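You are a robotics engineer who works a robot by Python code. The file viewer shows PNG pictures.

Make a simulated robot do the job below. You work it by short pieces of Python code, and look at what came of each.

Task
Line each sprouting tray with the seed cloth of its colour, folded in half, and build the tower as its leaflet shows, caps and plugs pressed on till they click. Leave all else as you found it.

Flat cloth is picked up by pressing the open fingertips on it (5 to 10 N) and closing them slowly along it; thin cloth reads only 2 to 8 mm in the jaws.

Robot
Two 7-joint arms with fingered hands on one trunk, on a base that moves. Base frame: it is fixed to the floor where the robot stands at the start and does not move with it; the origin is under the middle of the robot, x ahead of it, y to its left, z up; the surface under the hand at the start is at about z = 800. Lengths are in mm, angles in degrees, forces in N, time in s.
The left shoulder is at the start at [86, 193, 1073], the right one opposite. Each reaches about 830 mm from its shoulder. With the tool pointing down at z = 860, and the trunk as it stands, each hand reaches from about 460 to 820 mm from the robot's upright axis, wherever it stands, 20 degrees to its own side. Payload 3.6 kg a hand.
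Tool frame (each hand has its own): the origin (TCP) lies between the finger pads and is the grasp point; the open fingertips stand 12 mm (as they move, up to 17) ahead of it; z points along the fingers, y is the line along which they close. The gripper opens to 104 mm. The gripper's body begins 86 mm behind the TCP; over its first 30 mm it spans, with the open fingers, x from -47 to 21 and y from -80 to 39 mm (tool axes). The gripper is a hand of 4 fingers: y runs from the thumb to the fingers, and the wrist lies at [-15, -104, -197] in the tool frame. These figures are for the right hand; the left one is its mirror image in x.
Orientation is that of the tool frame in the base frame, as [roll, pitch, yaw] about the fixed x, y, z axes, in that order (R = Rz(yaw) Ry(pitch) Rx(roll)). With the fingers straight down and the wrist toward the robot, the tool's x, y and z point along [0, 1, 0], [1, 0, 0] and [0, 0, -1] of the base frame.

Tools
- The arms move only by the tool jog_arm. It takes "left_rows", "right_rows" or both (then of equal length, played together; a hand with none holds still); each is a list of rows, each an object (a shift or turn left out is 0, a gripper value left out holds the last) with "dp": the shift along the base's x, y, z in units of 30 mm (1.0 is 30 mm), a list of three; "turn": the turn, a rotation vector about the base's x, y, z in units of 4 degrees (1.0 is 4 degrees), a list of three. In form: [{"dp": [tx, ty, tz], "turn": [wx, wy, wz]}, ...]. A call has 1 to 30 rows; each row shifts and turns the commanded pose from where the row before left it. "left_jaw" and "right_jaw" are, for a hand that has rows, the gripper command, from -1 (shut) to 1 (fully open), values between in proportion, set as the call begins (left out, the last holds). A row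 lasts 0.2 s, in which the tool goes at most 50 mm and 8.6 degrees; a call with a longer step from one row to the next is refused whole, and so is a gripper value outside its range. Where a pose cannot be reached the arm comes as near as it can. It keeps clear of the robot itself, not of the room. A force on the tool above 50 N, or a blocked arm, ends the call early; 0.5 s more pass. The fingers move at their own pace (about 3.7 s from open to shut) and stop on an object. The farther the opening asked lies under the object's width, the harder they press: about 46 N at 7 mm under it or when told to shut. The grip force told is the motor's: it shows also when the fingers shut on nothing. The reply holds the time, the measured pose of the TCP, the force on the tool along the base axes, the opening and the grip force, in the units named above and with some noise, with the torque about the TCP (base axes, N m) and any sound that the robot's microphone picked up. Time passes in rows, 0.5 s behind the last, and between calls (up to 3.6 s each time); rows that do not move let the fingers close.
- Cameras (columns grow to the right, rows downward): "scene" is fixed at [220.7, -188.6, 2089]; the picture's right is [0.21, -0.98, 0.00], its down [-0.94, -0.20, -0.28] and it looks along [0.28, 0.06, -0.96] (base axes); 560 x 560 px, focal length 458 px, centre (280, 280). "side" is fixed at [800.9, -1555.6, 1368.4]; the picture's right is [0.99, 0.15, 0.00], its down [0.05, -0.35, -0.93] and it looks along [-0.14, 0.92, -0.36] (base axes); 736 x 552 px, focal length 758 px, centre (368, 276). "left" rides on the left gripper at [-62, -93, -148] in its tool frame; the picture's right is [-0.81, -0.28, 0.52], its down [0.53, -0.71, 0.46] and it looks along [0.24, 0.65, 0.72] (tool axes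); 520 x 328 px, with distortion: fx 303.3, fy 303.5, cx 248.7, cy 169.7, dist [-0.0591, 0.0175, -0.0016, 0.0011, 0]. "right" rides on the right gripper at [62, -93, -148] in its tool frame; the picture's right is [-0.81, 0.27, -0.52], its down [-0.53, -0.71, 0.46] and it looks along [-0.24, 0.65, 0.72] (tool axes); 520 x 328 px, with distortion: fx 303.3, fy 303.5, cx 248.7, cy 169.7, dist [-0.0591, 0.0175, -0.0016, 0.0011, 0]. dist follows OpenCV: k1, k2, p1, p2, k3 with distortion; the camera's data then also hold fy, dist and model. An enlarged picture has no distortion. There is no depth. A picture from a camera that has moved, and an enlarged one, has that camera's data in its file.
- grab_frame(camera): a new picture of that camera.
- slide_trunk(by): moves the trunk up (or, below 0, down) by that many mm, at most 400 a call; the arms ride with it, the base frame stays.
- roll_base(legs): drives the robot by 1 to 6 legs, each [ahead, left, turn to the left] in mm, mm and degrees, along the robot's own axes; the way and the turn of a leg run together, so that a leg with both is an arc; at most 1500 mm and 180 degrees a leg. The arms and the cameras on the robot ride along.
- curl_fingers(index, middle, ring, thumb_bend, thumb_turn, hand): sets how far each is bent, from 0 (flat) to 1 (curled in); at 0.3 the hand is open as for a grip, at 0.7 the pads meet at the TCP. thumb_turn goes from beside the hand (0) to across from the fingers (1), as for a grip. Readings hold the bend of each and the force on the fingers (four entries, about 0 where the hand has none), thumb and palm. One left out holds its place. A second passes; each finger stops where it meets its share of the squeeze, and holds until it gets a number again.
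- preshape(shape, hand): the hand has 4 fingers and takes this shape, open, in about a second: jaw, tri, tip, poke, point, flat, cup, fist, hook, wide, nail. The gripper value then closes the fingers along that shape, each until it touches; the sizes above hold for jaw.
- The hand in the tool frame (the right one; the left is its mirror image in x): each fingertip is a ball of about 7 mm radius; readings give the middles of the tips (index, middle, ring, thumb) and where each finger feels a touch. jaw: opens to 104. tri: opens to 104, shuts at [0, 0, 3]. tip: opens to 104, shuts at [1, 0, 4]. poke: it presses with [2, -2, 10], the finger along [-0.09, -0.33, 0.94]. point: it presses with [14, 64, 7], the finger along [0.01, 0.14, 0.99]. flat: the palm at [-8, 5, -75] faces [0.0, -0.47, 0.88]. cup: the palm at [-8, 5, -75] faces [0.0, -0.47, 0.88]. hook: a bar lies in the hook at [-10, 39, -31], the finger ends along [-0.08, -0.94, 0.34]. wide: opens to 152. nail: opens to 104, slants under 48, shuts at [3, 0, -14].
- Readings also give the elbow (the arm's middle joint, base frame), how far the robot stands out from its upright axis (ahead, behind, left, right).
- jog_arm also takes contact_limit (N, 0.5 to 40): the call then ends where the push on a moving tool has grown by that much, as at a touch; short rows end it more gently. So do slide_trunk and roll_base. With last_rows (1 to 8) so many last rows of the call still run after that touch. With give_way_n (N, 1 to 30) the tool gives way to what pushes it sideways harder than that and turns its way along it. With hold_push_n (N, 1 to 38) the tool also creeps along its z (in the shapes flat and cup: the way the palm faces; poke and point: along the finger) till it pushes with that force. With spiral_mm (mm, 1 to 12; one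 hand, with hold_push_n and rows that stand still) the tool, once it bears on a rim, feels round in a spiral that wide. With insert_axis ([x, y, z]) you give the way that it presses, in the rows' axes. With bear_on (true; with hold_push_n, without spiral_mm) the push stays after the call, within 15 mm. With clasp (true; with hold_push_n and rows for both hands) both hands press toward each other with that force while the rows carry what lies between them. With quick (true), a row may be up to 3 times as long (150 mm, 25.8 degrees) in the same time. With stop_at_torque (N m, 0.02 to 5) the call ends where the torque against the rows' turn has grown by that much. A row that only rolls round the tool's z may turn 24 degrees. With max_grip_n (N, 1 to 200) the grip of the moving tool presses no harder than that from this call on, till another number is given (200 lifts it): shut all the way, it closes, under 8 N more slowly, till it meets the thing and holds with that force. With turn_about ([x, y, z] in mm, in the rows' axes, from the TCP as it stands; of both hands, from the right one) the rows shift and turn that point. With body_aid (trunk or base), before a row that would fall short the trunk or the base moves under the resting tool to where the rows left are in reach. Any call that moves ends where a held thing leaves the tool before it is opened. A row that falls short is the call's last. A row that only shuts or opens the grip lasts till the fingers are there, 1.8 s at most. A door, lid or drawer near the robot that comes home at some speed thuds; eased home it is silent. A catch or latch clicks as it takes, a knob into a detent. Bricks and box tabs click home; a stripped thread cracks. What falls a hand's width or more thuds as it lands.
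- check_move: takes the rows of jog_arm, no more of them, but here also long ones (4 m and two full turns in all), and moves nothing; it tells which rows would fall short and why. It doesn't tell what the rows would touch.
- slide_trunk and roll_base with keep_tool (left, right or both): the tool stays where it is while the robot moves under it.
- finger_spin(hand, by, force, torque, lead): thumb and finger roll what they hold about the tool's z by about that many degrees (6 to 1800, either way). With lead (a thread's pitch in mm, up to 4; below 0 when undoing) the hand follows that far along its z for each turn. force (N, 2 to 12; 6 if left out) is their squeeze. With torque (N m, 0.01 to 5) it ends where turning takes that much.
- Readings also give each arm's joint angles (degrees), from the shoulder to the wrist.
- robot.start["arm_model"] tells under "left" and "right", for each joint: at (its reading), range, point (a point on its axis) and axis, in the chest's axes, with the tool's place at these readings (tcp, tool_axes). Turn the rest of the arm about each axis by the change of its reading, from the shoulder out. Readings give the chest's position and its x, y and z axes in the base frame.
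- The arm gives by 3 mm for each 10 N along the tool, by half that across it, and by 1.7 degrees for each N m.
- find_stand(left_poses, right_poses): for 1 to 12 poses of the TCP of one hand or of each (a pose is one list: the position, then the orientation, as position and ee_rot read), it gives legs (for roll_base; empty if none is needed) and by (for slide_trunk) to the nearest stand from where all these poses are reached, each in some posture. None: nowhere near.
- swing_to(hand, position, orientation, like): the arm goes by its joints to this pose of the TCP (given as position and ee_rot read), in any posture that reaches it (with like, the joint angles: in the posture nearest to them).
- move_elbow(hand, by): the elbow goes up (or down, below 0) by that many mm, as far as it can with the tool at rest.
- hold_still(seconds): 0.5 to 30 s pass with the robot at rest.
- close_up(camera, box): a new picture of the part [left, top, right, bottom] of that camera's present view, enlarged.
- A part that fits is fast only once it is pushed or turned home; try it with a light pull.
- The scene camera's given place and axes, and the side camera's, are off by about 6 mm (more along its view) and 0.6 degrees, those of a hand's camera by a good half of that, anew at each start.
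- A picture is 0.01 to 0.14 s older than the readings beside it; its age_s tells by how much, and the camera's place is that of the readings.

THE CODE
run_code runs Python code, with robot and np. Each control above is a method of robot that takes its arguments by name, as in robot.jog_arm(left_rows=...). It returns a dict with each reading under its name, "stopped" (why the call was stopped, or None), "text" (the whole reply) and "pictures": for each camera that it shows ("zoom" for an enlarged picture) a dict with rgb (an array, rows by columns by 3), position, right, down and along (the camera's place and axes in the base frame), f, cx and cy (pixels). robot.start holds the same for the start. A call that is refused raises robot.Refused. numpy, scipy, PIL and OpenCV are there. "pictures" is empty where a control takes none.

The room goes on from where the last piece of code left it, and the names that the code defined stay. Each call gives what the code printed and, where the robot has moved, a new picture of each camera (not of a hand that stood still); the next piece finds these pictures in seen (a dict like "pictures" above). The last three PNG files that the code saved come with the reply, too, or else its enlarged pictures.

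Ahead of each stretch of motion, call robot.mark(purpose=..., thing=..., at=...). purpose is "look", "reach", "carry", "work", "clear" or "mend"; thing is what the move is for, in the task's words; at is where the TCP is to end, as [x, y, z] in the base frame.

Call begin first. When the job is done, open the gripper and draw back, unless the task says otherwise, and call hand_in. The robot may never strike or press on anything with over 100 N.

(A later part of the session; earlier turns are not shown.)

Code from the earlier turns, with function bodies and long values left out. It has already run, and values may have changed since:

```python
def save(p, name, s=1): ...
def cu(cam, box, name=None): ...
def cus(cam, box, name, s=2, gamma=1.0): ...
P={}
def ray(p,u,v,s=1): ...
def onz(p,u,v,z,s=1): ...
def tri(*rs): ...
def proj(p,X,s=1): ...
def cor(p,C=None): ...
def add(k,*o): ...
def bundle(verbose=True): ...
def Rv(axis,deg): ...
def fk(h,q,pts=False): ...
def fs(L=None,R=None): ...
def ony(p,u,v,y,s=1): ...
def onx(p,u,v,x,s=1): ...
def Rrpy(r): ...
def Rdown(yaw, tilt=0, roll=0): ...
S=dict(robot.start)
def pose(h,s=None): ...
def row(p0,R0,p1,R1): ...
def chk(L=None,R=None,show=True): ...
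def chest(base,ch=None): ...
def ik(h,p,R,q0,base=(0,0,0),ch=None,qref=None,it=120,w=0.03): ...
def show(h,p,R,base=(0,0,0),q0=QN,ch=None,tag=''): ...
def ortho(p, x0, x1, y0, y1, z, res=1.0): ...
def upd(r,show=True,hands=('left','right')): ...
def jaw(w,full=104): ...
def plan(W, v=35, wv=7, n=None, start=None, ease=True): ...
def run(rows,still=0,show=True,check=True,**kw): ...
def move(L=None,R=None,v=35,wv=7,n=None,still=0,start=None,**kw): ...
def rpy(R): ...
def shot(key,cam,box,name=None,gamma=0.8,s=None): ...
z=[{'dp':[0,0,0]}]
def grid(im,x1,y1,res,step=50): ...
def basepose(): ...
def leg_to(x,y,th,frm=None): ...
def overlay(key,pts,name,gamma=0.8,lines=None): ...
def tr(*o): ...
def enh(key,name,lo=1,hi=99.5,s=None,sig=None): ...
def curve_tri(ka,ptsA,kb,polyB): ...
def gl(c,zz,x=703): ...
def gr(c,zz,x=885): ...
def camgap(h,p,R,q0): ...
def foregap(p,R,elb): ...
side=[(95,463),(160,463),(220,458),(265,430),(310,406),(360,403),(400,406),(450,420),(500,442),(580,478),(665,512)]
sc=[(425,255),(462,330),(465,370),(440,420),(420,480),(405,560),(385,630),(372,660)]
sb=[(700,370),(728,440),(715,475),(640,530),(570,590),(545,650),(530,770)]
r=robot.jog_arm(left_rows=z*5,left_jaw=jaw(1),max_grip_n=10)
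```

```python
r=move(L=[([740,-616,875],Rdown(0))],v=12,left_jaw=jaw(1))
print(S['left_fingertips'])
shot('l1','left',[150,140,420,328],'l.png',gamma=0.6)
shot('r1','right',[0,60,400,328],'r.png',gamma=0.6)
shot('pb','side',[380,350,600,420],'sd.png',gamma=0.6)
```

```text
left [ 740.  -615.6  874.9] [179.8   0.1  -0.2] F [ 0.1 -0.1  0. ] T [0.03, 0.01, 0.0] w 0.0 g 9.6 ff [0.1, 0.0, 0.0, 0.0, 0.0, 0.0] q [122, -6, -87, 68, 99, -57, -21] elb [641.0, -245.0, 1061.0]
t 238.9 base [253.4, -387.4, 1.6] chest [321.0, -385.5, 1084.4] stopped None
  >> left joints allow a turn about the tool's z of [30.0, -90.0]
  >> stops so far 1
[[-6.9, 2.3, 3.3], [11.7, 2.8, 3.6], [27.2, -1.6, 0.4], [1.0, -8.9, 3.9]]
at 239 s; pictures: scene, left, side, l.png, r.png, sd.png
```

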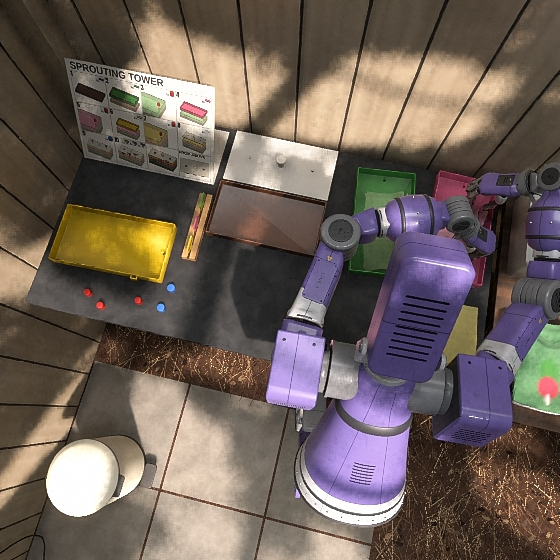

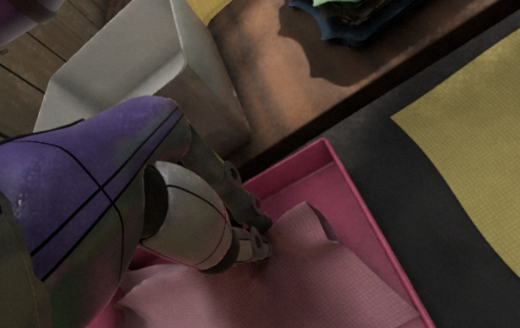

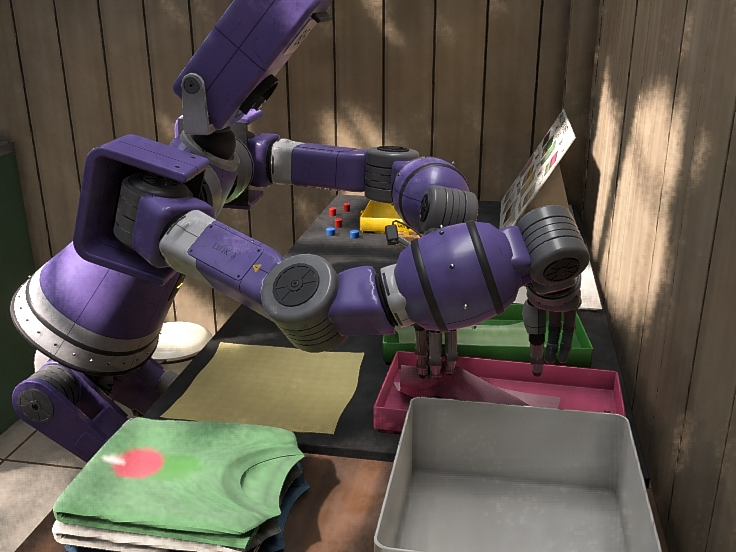

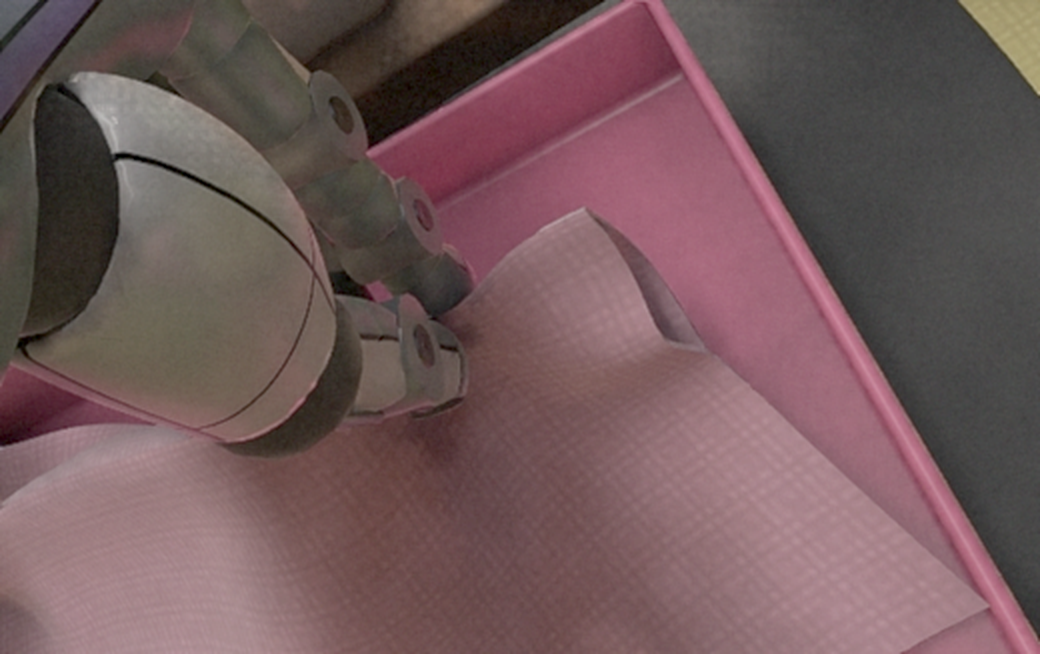

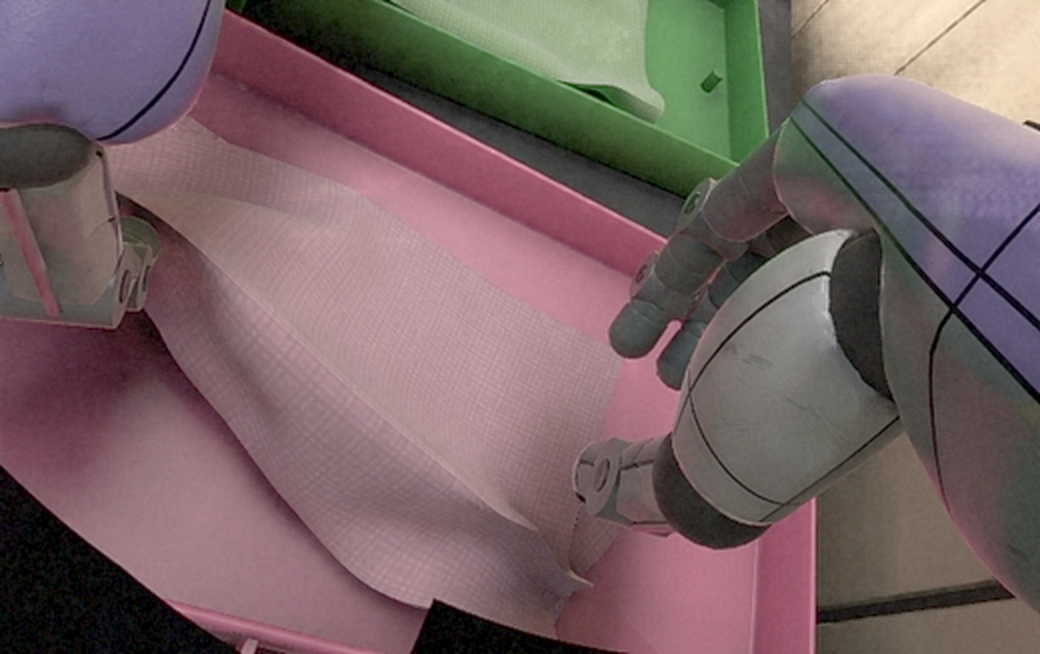

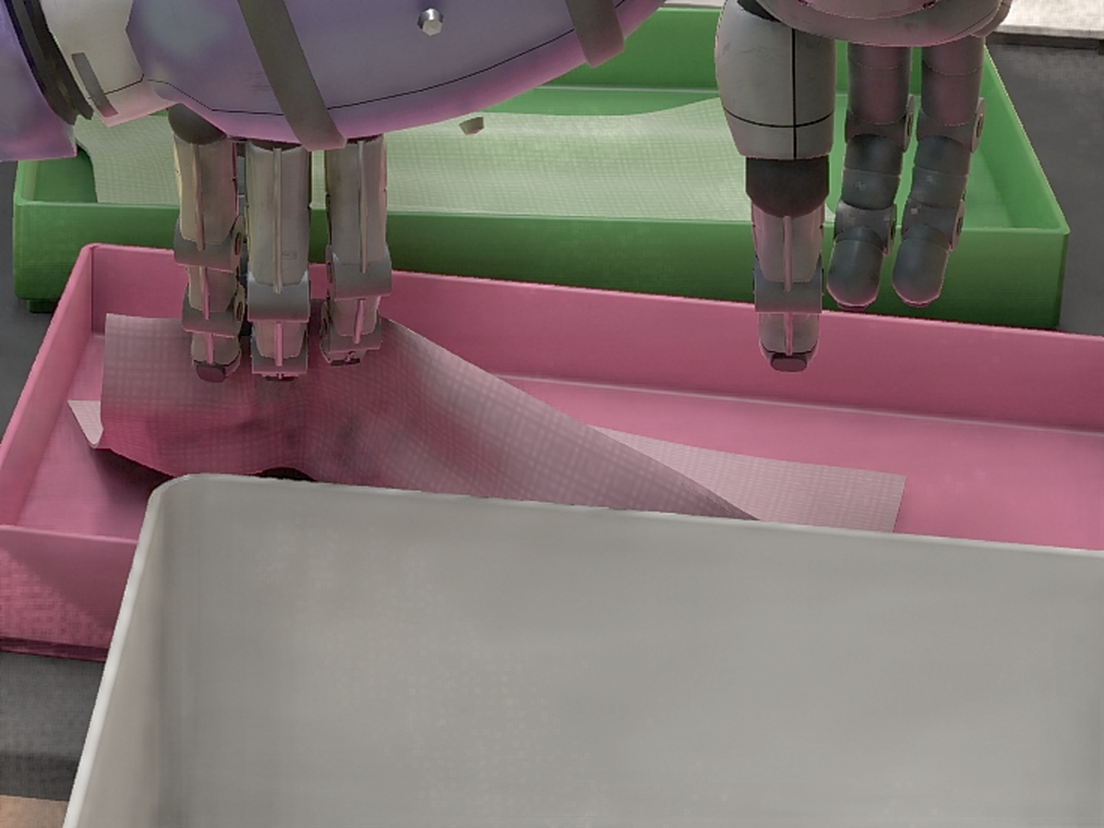

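```python
shot('r2','right',[100,200,300,328],'r.png',gamma=0.55)
shot('s2','scene',[460,195,500,235],'s.png',gamma=0.6)
shot('l2','left',[60,200,260,328],'l.png',gamma=0.55)
side=[(385,317),(450,355),(520,392),(600,433),(680,476),(760,520)]
curve_tri('r1',[(200,252),(260,307),(320,361),(380,413),(430,456),(470,488)],'pb',side)
```

```text
(200, 252) (array([ 781.4, -613.4,  880.6]), array([0.1, 0.1])) [396. 323.]
(260, 307) (array([ 797.3, -618.7,  874.5]), array([0., 0.])) [452. 356.]
(320, 361) (array([ 814.7, -624.7,  868.8]), array([0., 0.])) [515. 389.]
(380, 413) (array([ 833.2, -630.8,  863. ]), array([0.1, 0.1])) [583. 424.]
(430, 456) (array([ 850.2, -636. ,  857.1]), array([0., 0.])) [646. 458.]
(470, 488) (array([ 864.6, -639.7,  851.6]), array([0.1, 0.1])) [699. 486.]
at 239 s; pictures: r.png, s.png, l.png
```

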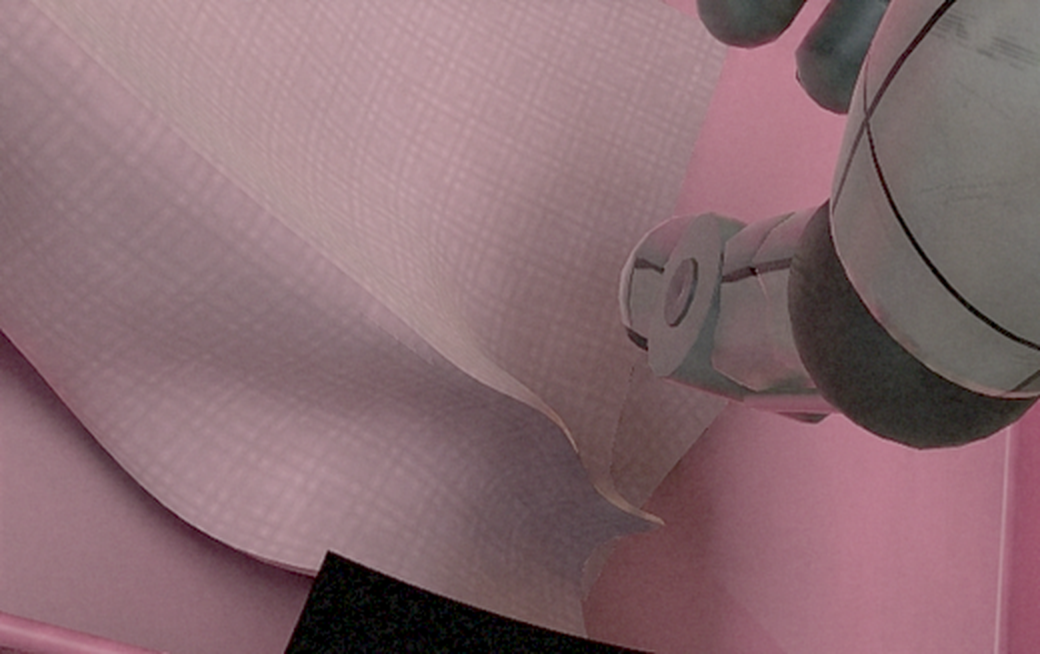

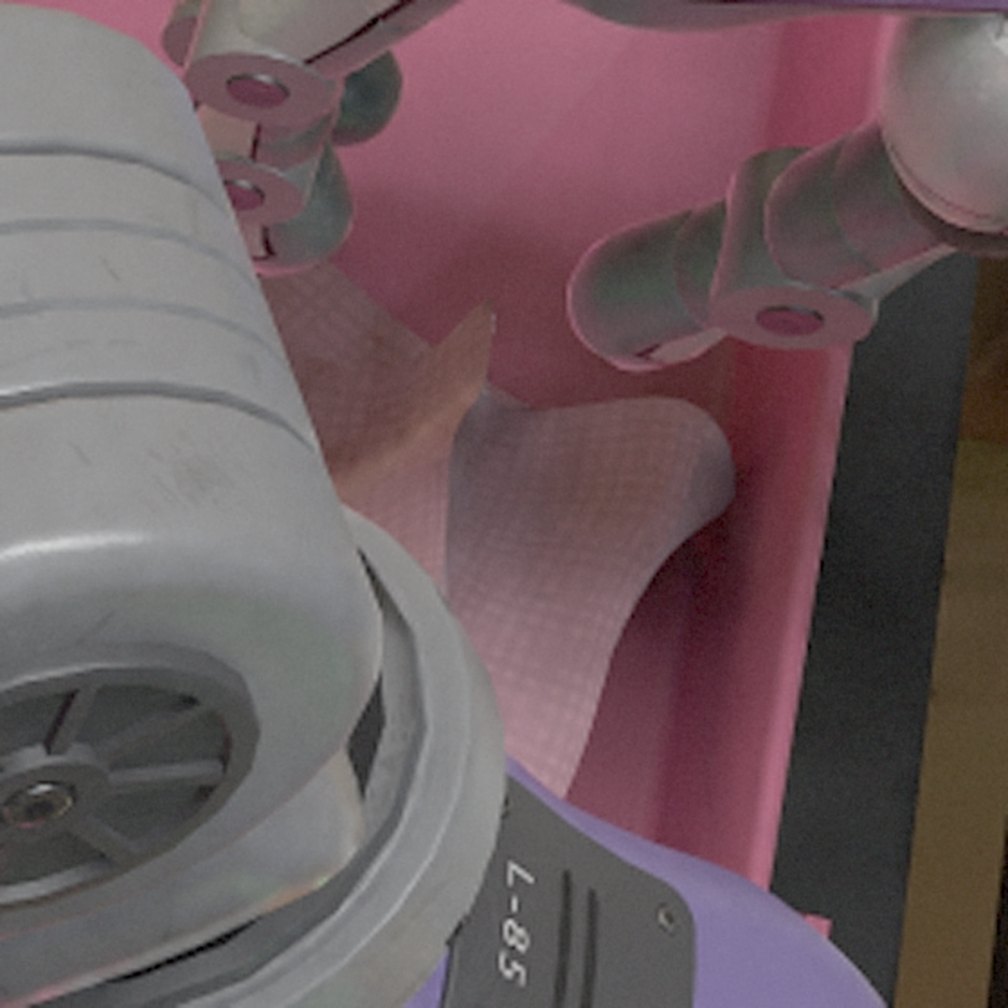

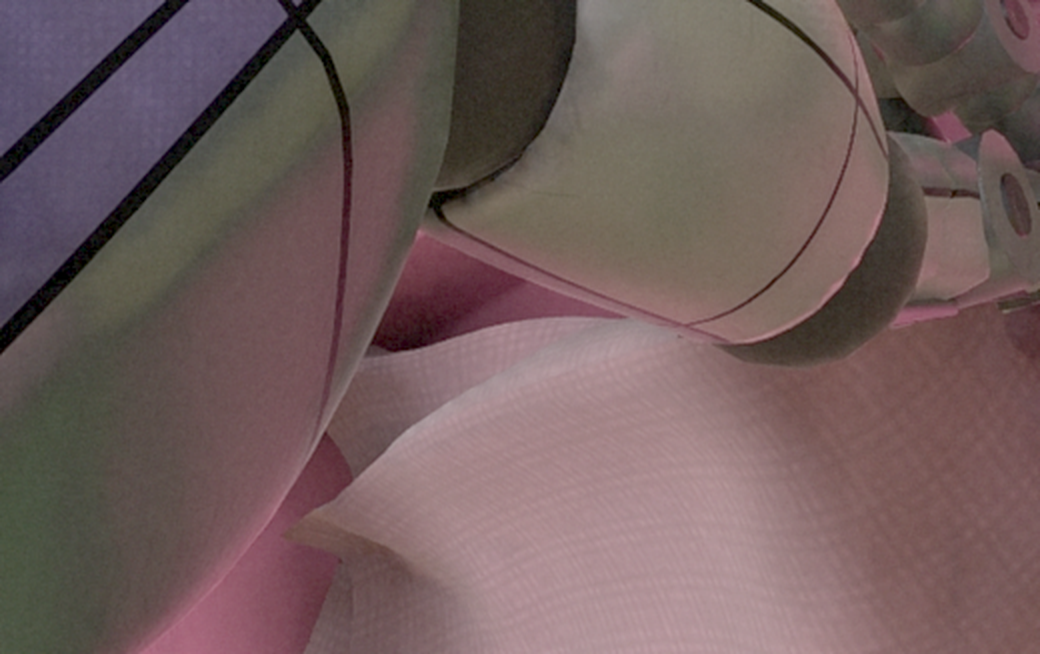

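```python
robot.mark(purpose='mend',thing='pink seed cloth',at=[877,-643,833])
r=move(R=[([878,-642,870],Rdown(167)),([877,-643,833],Rdown(167))],v=18,right_jaw=jaw(26),show=False)
r=robot.jog_arm(right_rows=z*5,right_jaw=jaw(1),max_grip_n=10); upd(r,True,['right'])
print(S['right_fingertips'])
shot('r1','right',[0,60,400,328],'r.png',gamma=0.6)
shot('s2','scene',[460,195,500,235],'s.png',gamma=0.6)
```

```text
right [ 876.6 -642.8  832.7] [179.8   0.  167.2] F [-0.7  0.1  0.9] T [-0.04, -0.06, -0.02] w 0.0 g 9.7 ff [0.0, 0.0, 0.0, 0.0, 0.1, 0.0] q [98, 40, -42, 58, 91, -88, -67] elb [582.0, -758.0, 983.0]
t 243.4 base [253.4, -387.4, 1.6] chest [320.9, -385.5, 1085.2] stopped None
  >> left_mean force [0.18, -0.2, -0.05]
  >> right_mean force [-0.56, 0.01, 0.71]
  >> right joints allow a turn about the tool's z of [80.0, -20.0]
  >> stops so far 1
[[6.4, 2.8, 3.6], [-11.0, 0.7, 5.0], [-28.3, 0.2, -0.4], [0.4, -9.6, 5.6]]
at 243 s; pictures: scene, right, side, r.png, s.png
```

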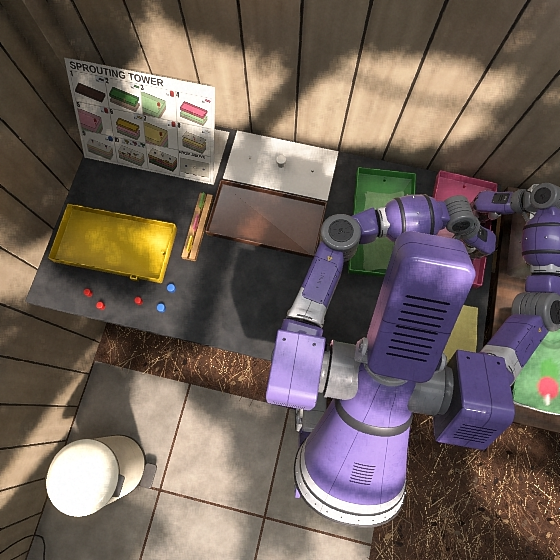

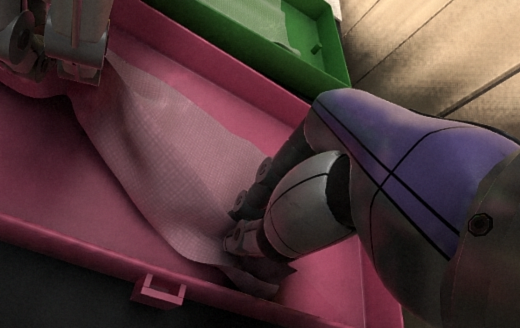

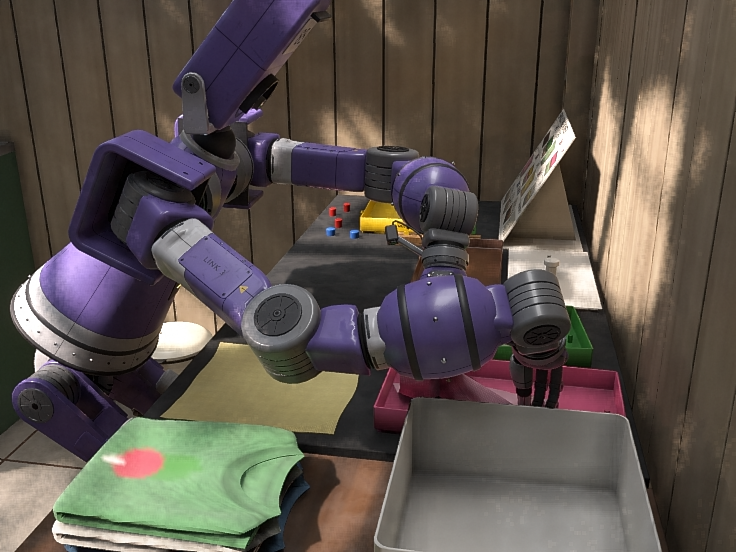

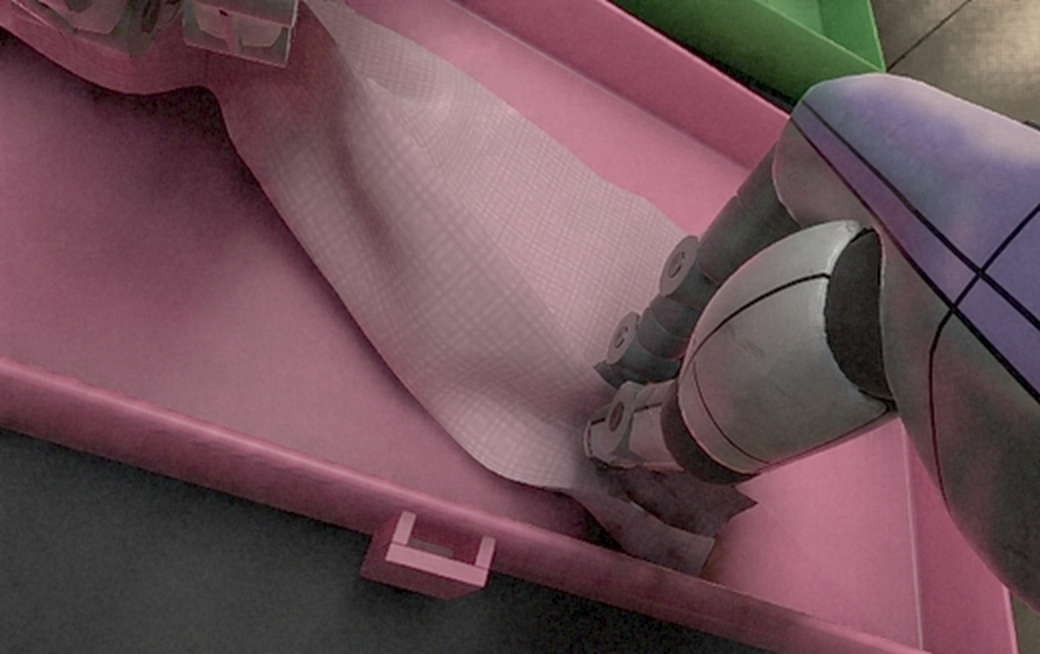

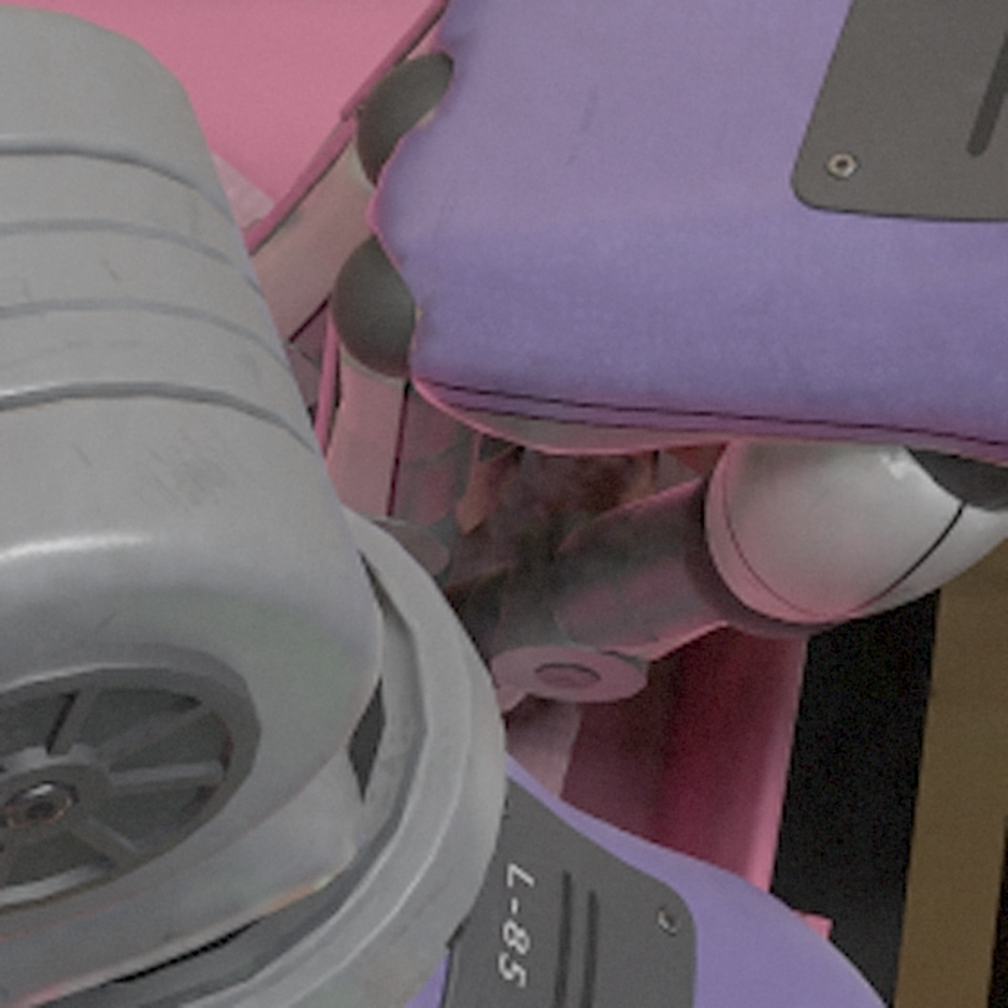

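```python
robot.mark(purpose='mend',thing='pink seed cloth',at=[893,-556,965])
Lp=[([743,-600,905],Rdown(-2)),([748,-548,965],Rdown(-3.5))]
Rp=[([884,-622,885],Rdown(169)),([893,-556,965],Rdown(171,4))]
c=chk(Lp,Rp)
if 'every row' in c['text']:
    r=move(L=Lp,R=Rp,v=16,left_jaw=jaw(1),right_jaw=jaw(1))
    shot('pb','side',[370,250,600,420],'sd.png',gamma=0.6)
    shot('l1','left',[100,140,420,328],'l.png',gamma=0.6)
    shot('r1','right',[0,60,400,328],'r.png',gamma=0.6)
```

```text
every row is in reach
left fingertips at the last pose, as now bent (base frame): [[741.0, -551.0, 961.0], [759.0, -551.0, 961.0], [776.0, -550.0, 965.0], [749.0, -539.0, 961.0]]
right fingertips at the last pose, as now bent (base frame): [[888.0, -552.0, 962.0], [904.0, -557.0, 960.0], [921.0, -561.0, 965.0], [892.0, -566.0, 960.0]]
left [ 747.5 -548.2  965. ] [179.9   0.   -3.2] F [ 0.  -0.1 -0.2] T [0.01, 0.0, -0.01] w 0.0 g 9.8 ff [0.0, 0.0, 0.1, 0.1, 0.0, 0.0] q [130, 4, -81, 75, 108, -66, -25] elb [644.0, -188.0, 1109.0]
right [ 893.1 -556.1  965.9] [176.3   0.  170.7] F [-0.1 -0.2  0. ] T [0.02, 0.0, -0.01] w 0.0 g 10.6 ff [0.0, 0.0, 0.0, 0.0, 0.0, 0.1] q [114, 30, -43, 54, 92, -96, -57] elb [625.0, -710.0, 1044.0]
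t 246.5 base [253.4, -387.4, 1.6] chest [320.9, -385.5, 1085.2] stopped None
  >> left joints allow a turn about the tool's z of [40.0, -130.0]
  >> right joints allow a turn about the tool's z of [70.0, -20.0]
  >> stops so far 1
at 247 s; pictures: scene, right, left, side, sd.png, l.png, r.png
```

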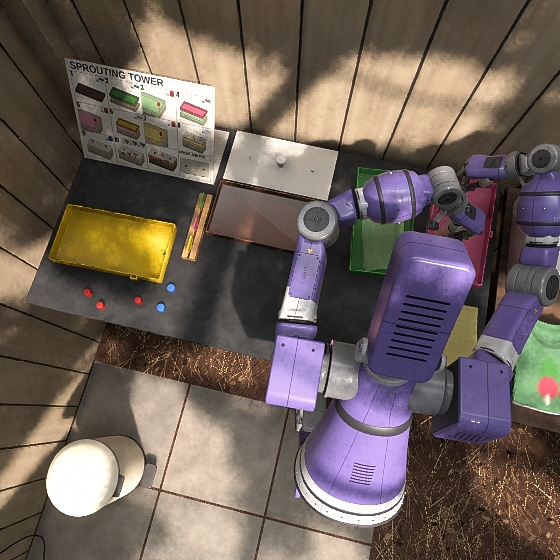

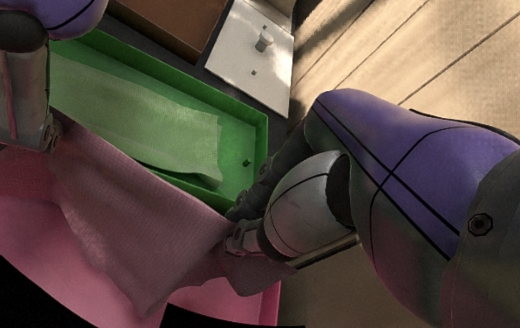

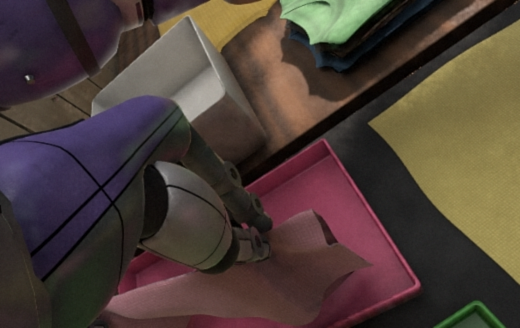

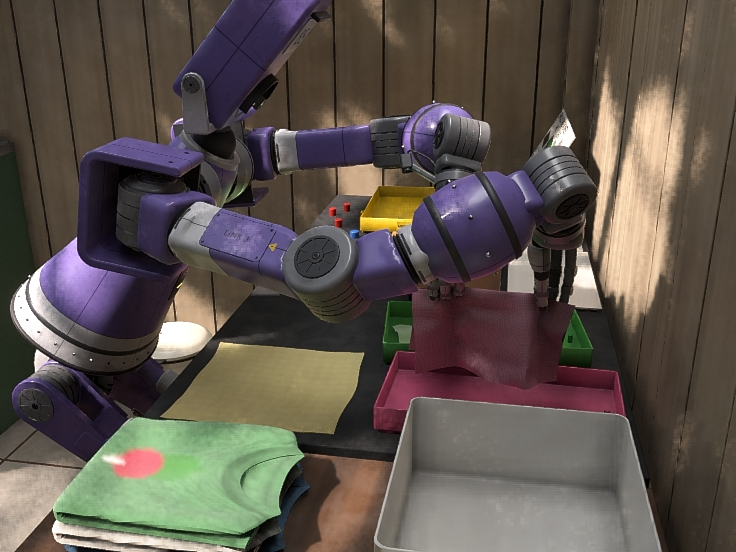

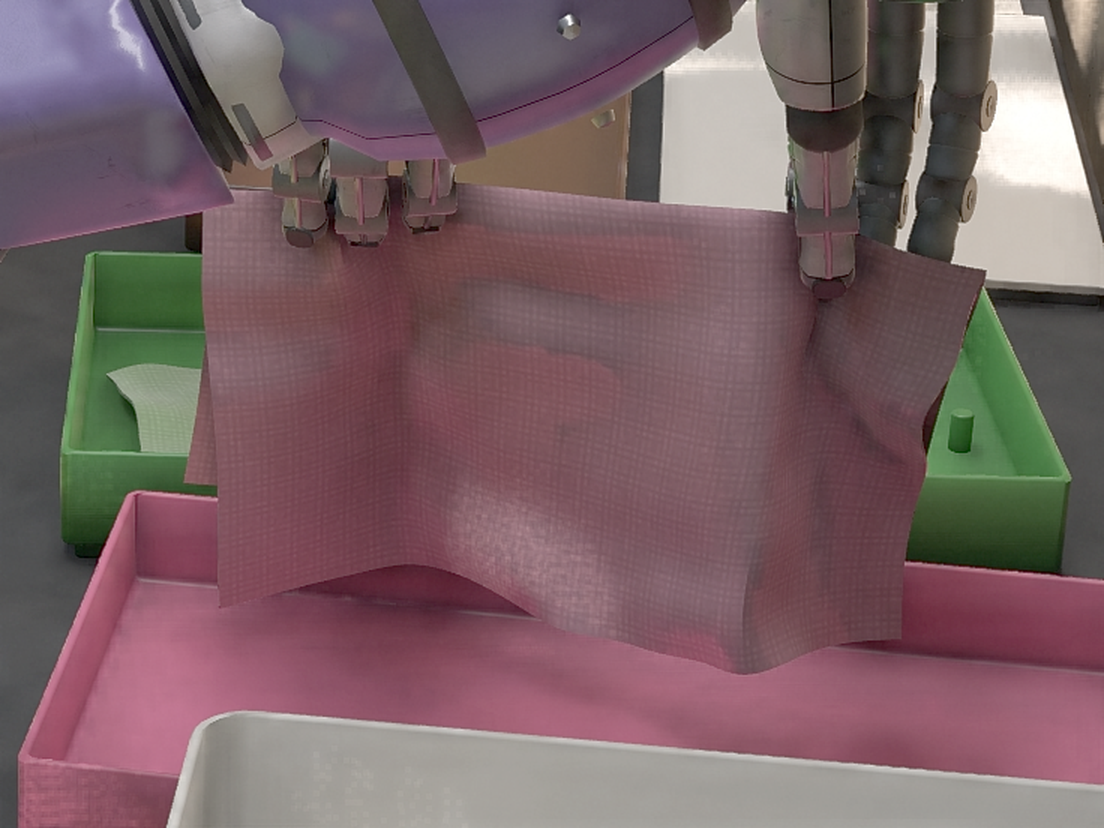

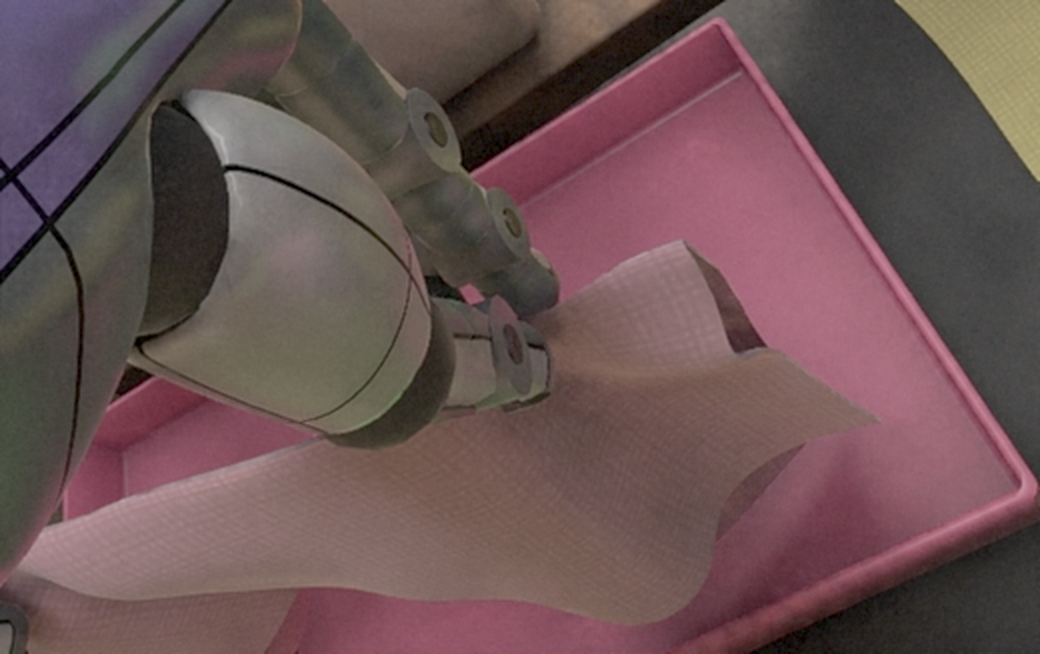

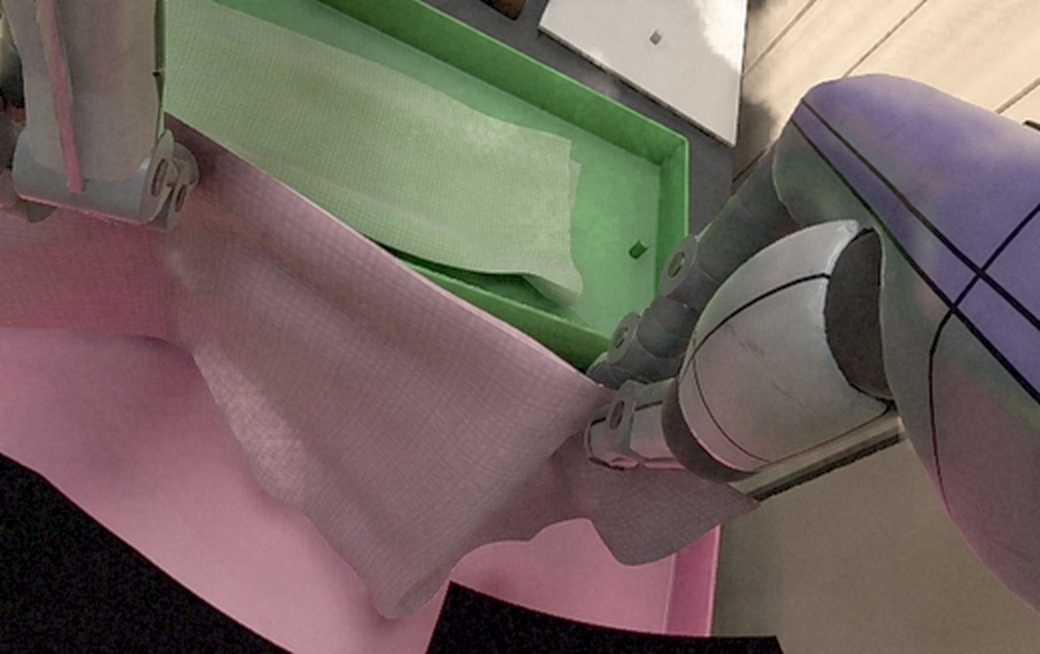

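```python
print('flute',tr(('pb',745,673),('r1',392,617)))
print('short near corner',tr(('pb',184,483),('l1',880,421)))
edge=[(220,606),(300,585),(400,565),(450,572),(550,622),(650,648),(745,673),(820,650),(902,638)]
curve_tri('r1',[(30,328),(100,332),(185,347),(215,395),(260,490),(310,525),(450,580),(500,543)],'pb',edge)
print('crest far end',tr(('pb',986,270),('r1',760,507)))
print('crest near end',ony(cor(P['pb']),203,190,-553,1.5))
shot('s1','scene',[420,150,510,260],'s.png',gamma=0.7)
```

```text
flute (array([ 875.2, -593.1,  842.8]), array([0.5, 0.5]))
short near corner (array([ 704.2, -524.6,  858.6]), array([1.7, 1.7]))
(30, 328) (array([ 734.6, -533.7,  827.8]), array([0.1, 0.1])) [281. 590.]
(100, 332) (array([ 752.8, -528.6,  831.2]), array([0.1, 0.1])) [340. 577.]
(185, 347) (array([ 778.2, -525. ,  834.5]), array([0., 0.])) [422. 568.]
(215, 395) (array([ 794.7, -539.1,  837.4]), array([0.1, 0.1])) [475. 584.]
(260, 490) (array([ 821.3, -565.5,  839.5]), array([0.1, 0.1])) [561. 625.]
(310, 525) (array([ 840.5, -571.4,  838.6]), array([0., 0.])) [625. 642.]
(450, 580) (array([ 892. , -576.8,  841. ]), array([0.1, 0.1])) [802. 656.]
(500, 543) (array([ 908.9, -557.8,  835.6]), array([0.1, 0.1])) [854. 645.]
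crest far end (array([ 933.5, -571.3,  964.3]), array([1.1, 1.1]))
crest near end [ 709.4 -553.   969.3]
at 248 s; pictures: s.png
```

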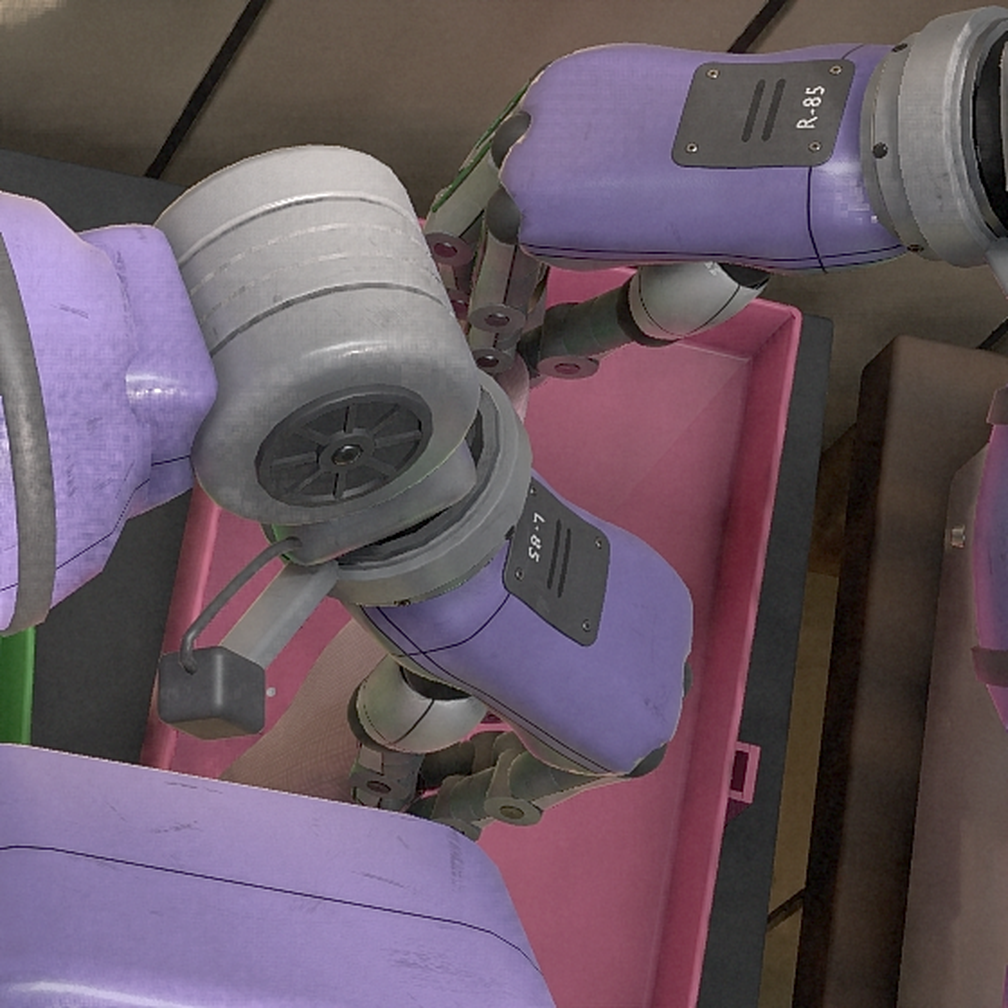

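```python
robot.mark(purpose='carry',thing='pink seed cloth',at=[893,-630,922])
Lp=[([748,-525,986],Rdown(-1)),([749,-487,978],Rdown(4)),([749,-489,950],Rdown(4)),([748,-560,927],Rdown(-2)),([748,-621,922],Rdown(-3.5))]
Rp=[([893,-520,988],Rdown(175,6)),([892,-461,981],Rdown(180,8)),([892,-463,950],Rdown(180,8)),([893,-555,925],Rdown(174,8)),([893,-630,922],Rdown(169,5))]
c=chk(Lp,Rp)
if 'every row' in c['text']:
    r=move(L=Lp,R=Rp,v=18,left_jaw=jaw(1),right_jaw=jaw(1))
    shot('pb','side',[370,280,600,430],'sd.png',gamma=0.6)
    shot('l1','left',[100,140,420,328],'l.png',gamma=0.6)
    shot('r1','right',[0,60,400,328],'r.png',gamma=0.6)
```

```text
every row is in reach
left fingertips at the last pose, as now bent (base frame): [[741.0, -623.0, 918.0], [759.0, -624.0, 918.0], [776.0, -622.0, 922.0], [750.0, -612.0, 918.0]]
right fingertips at the last pose, as now bent (base frame): [[888.0, -625.0, 918.0], [904.0, -631.0, 917.0], [921.0, -635.0, 922.0], [892.0, -638.0, 916.0]]
left [ 748.5 -621.3  922.2] [-179.9    0.1   -3.7] F [ 0.  -0.2  0.2] T [0.04, -0.01, 0.0] w 0.0 g 10.2 ff [0.0, 0.0, 0.0, 0.0, 0.0, 0.0] q [126, -9, -83, 60, 105, -64, -28] elb [637.0, -264.0, 1086.0]
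right [ 893.2 -629.8  921.3] [175.1  -0.1 169.4] F [-0.1 -0.5 -0.2] T [0.07, -0.02, 0.0] w 0.0 g 10.0 ff [0.0, 0.1, 0.0, 0.1, 0.1, 0.1] q [109, 36, -41, 48, 93, -97, -68] elb [608.0, -737.0, 1028.0]
t 252.2 base [253.4, -387.4, 1.6] chest [320.9, -385.3, 1085.2] stopped None
  >> left joints allow a turn about the tool's z of [20.0, -90.0]
  >> right joints allow a turn about the tool's z of [70.0, -10.0]
  >> stops so far 1
at 252 s; pictures: scene, right, left, side, sd.png, l.png, r.png
```

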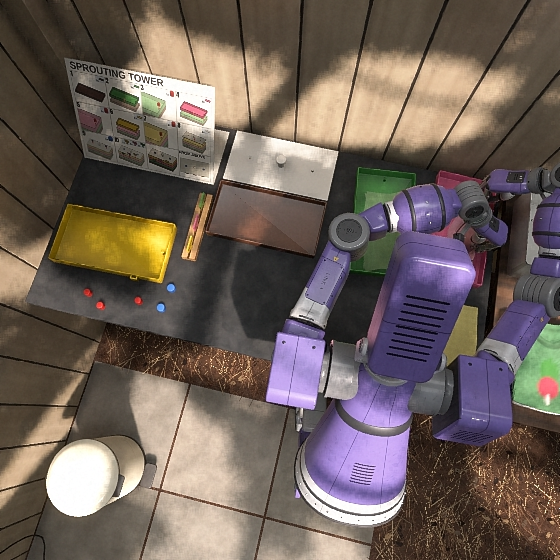

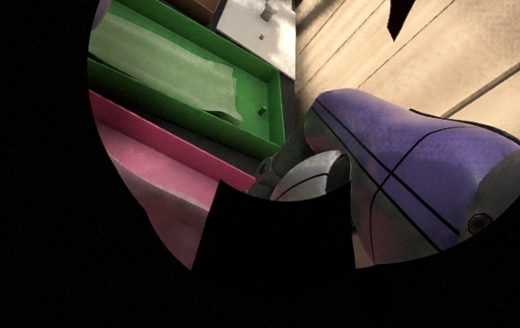

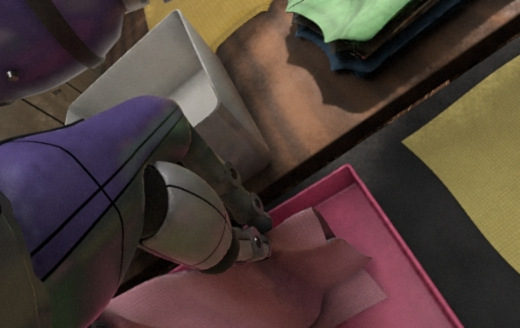

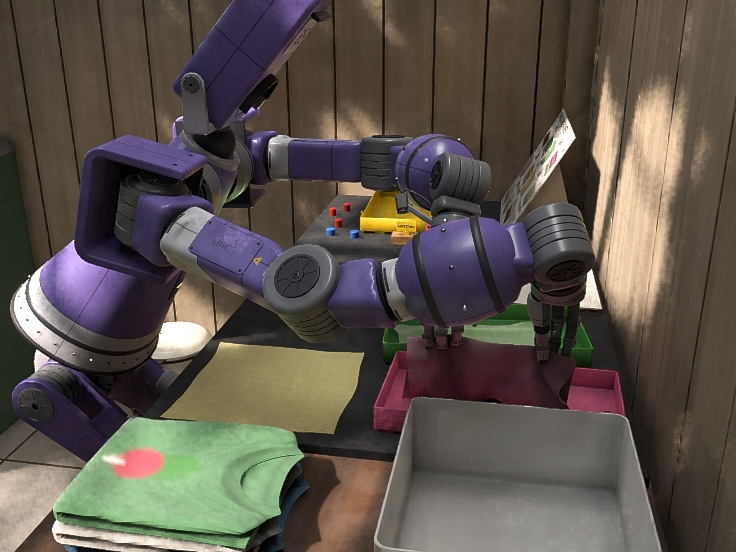

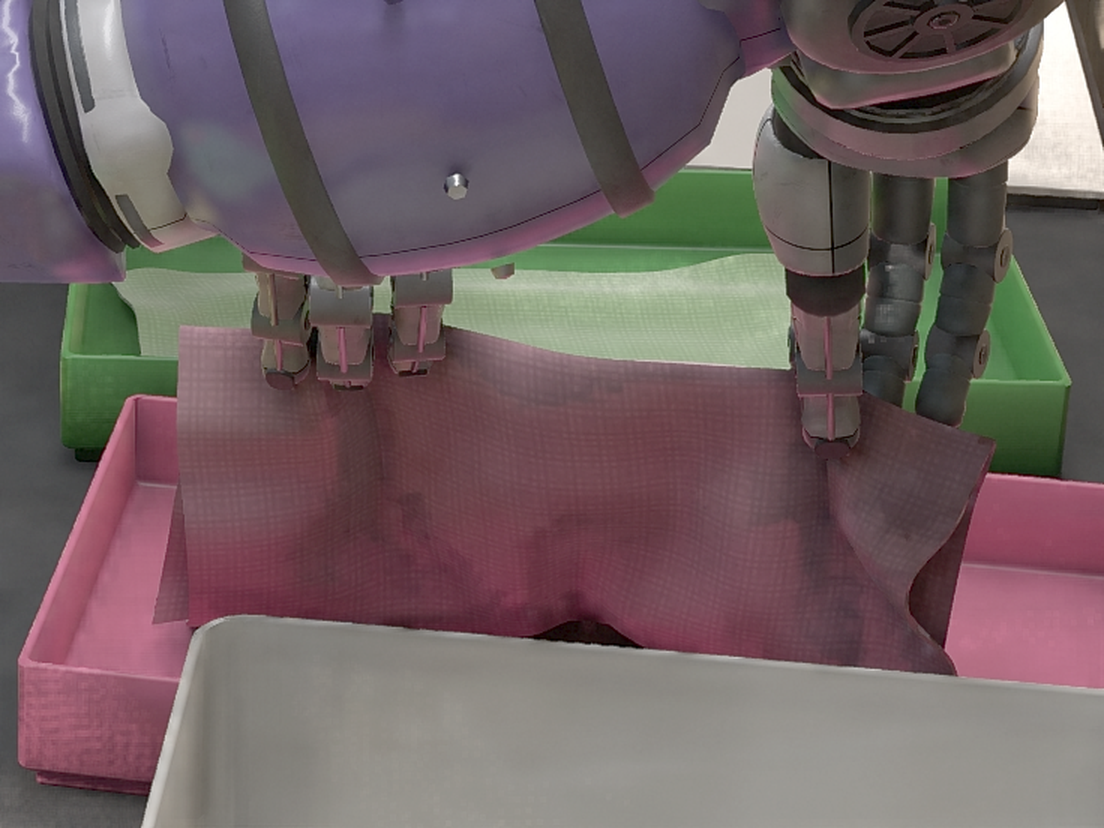

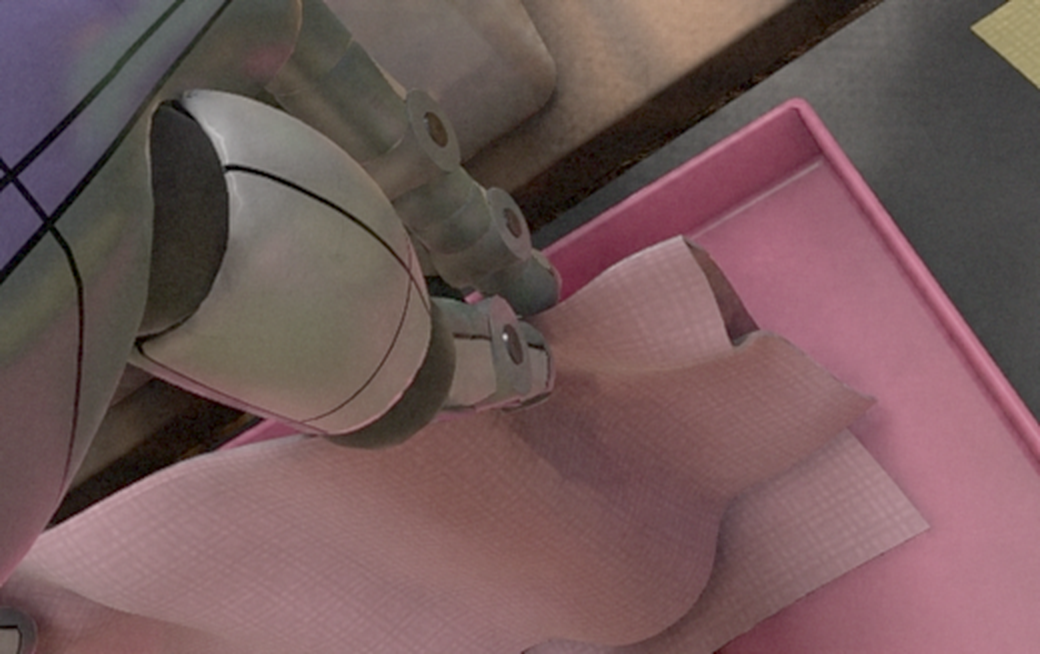

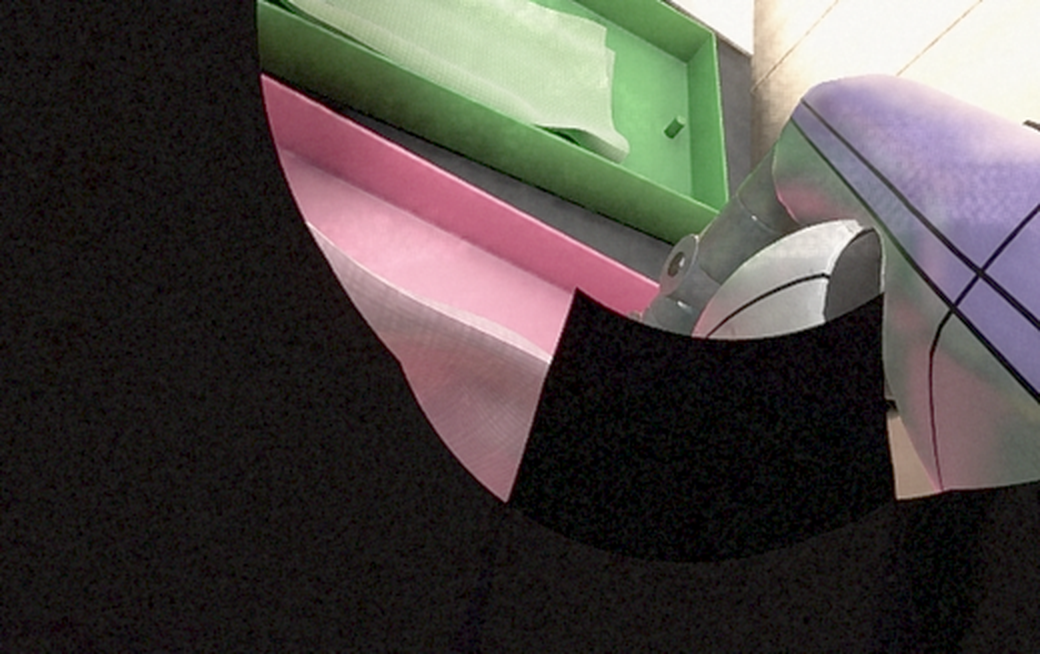

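```python
robot.mark(purpose='work',thing='pink seed cloth',at=[895,-548,924])
Lp=[([749,-539,924],Rdown(-3.5))]
Rp=[([895,-548,924],Rdown(169,5))]
r=move(L=Lp,R=Rp,v=14,left_jaw=jaw(1),right_jaw=jaw(1))
shot('pb','side',[370,280,600,430],'sd.png',gamma=0.6)
shot('l1','left',[100,140,420,328],'l.png',gamma=0.6)
shot('r1','right',[0,60,400,328],'r.png',gamma=0.6)
```

```text
left [ 749.3 -539.2  923.9] [-180.    -0.1   -3.2] F [ 0.1 -0.4  0.2] T [0.06, 0.01, -0.02] w 0.0 g 9.8 ff [0.1, 0.1, 0.0, 0.0, 0.1, 0.0] q [126, 7, -83, 78, 105, -64, -26] elb [645.0, -177.0, 1085.0]
right [ 894.4 -548.   924. ] [175.1   0.  168.9] F [ 0.  -0.4 -0.1] T [0.05, -0.01, 0.0] w 0.0 g 10.1 ff [0.1, 0.0, 0.1, 0.0, 0.0, 0.1] q [108, 32, -42, 58, 92, -91, -56] elb [617.0, -717.0, 1015.0]
t 254.6 base [253.4, -387.4, 1.6] chest [320.9, -385.5, 1084.8] stopped None
  >> left joints allow a turn about the tool's z of [50.0, -130.0]
  >> right joints allow a turn about the tool's z of [70.0, -20.0]
  >> stops so far 1
at 255 s; pictures: scene, right, left, side, sd.png, l.png, r.png
```

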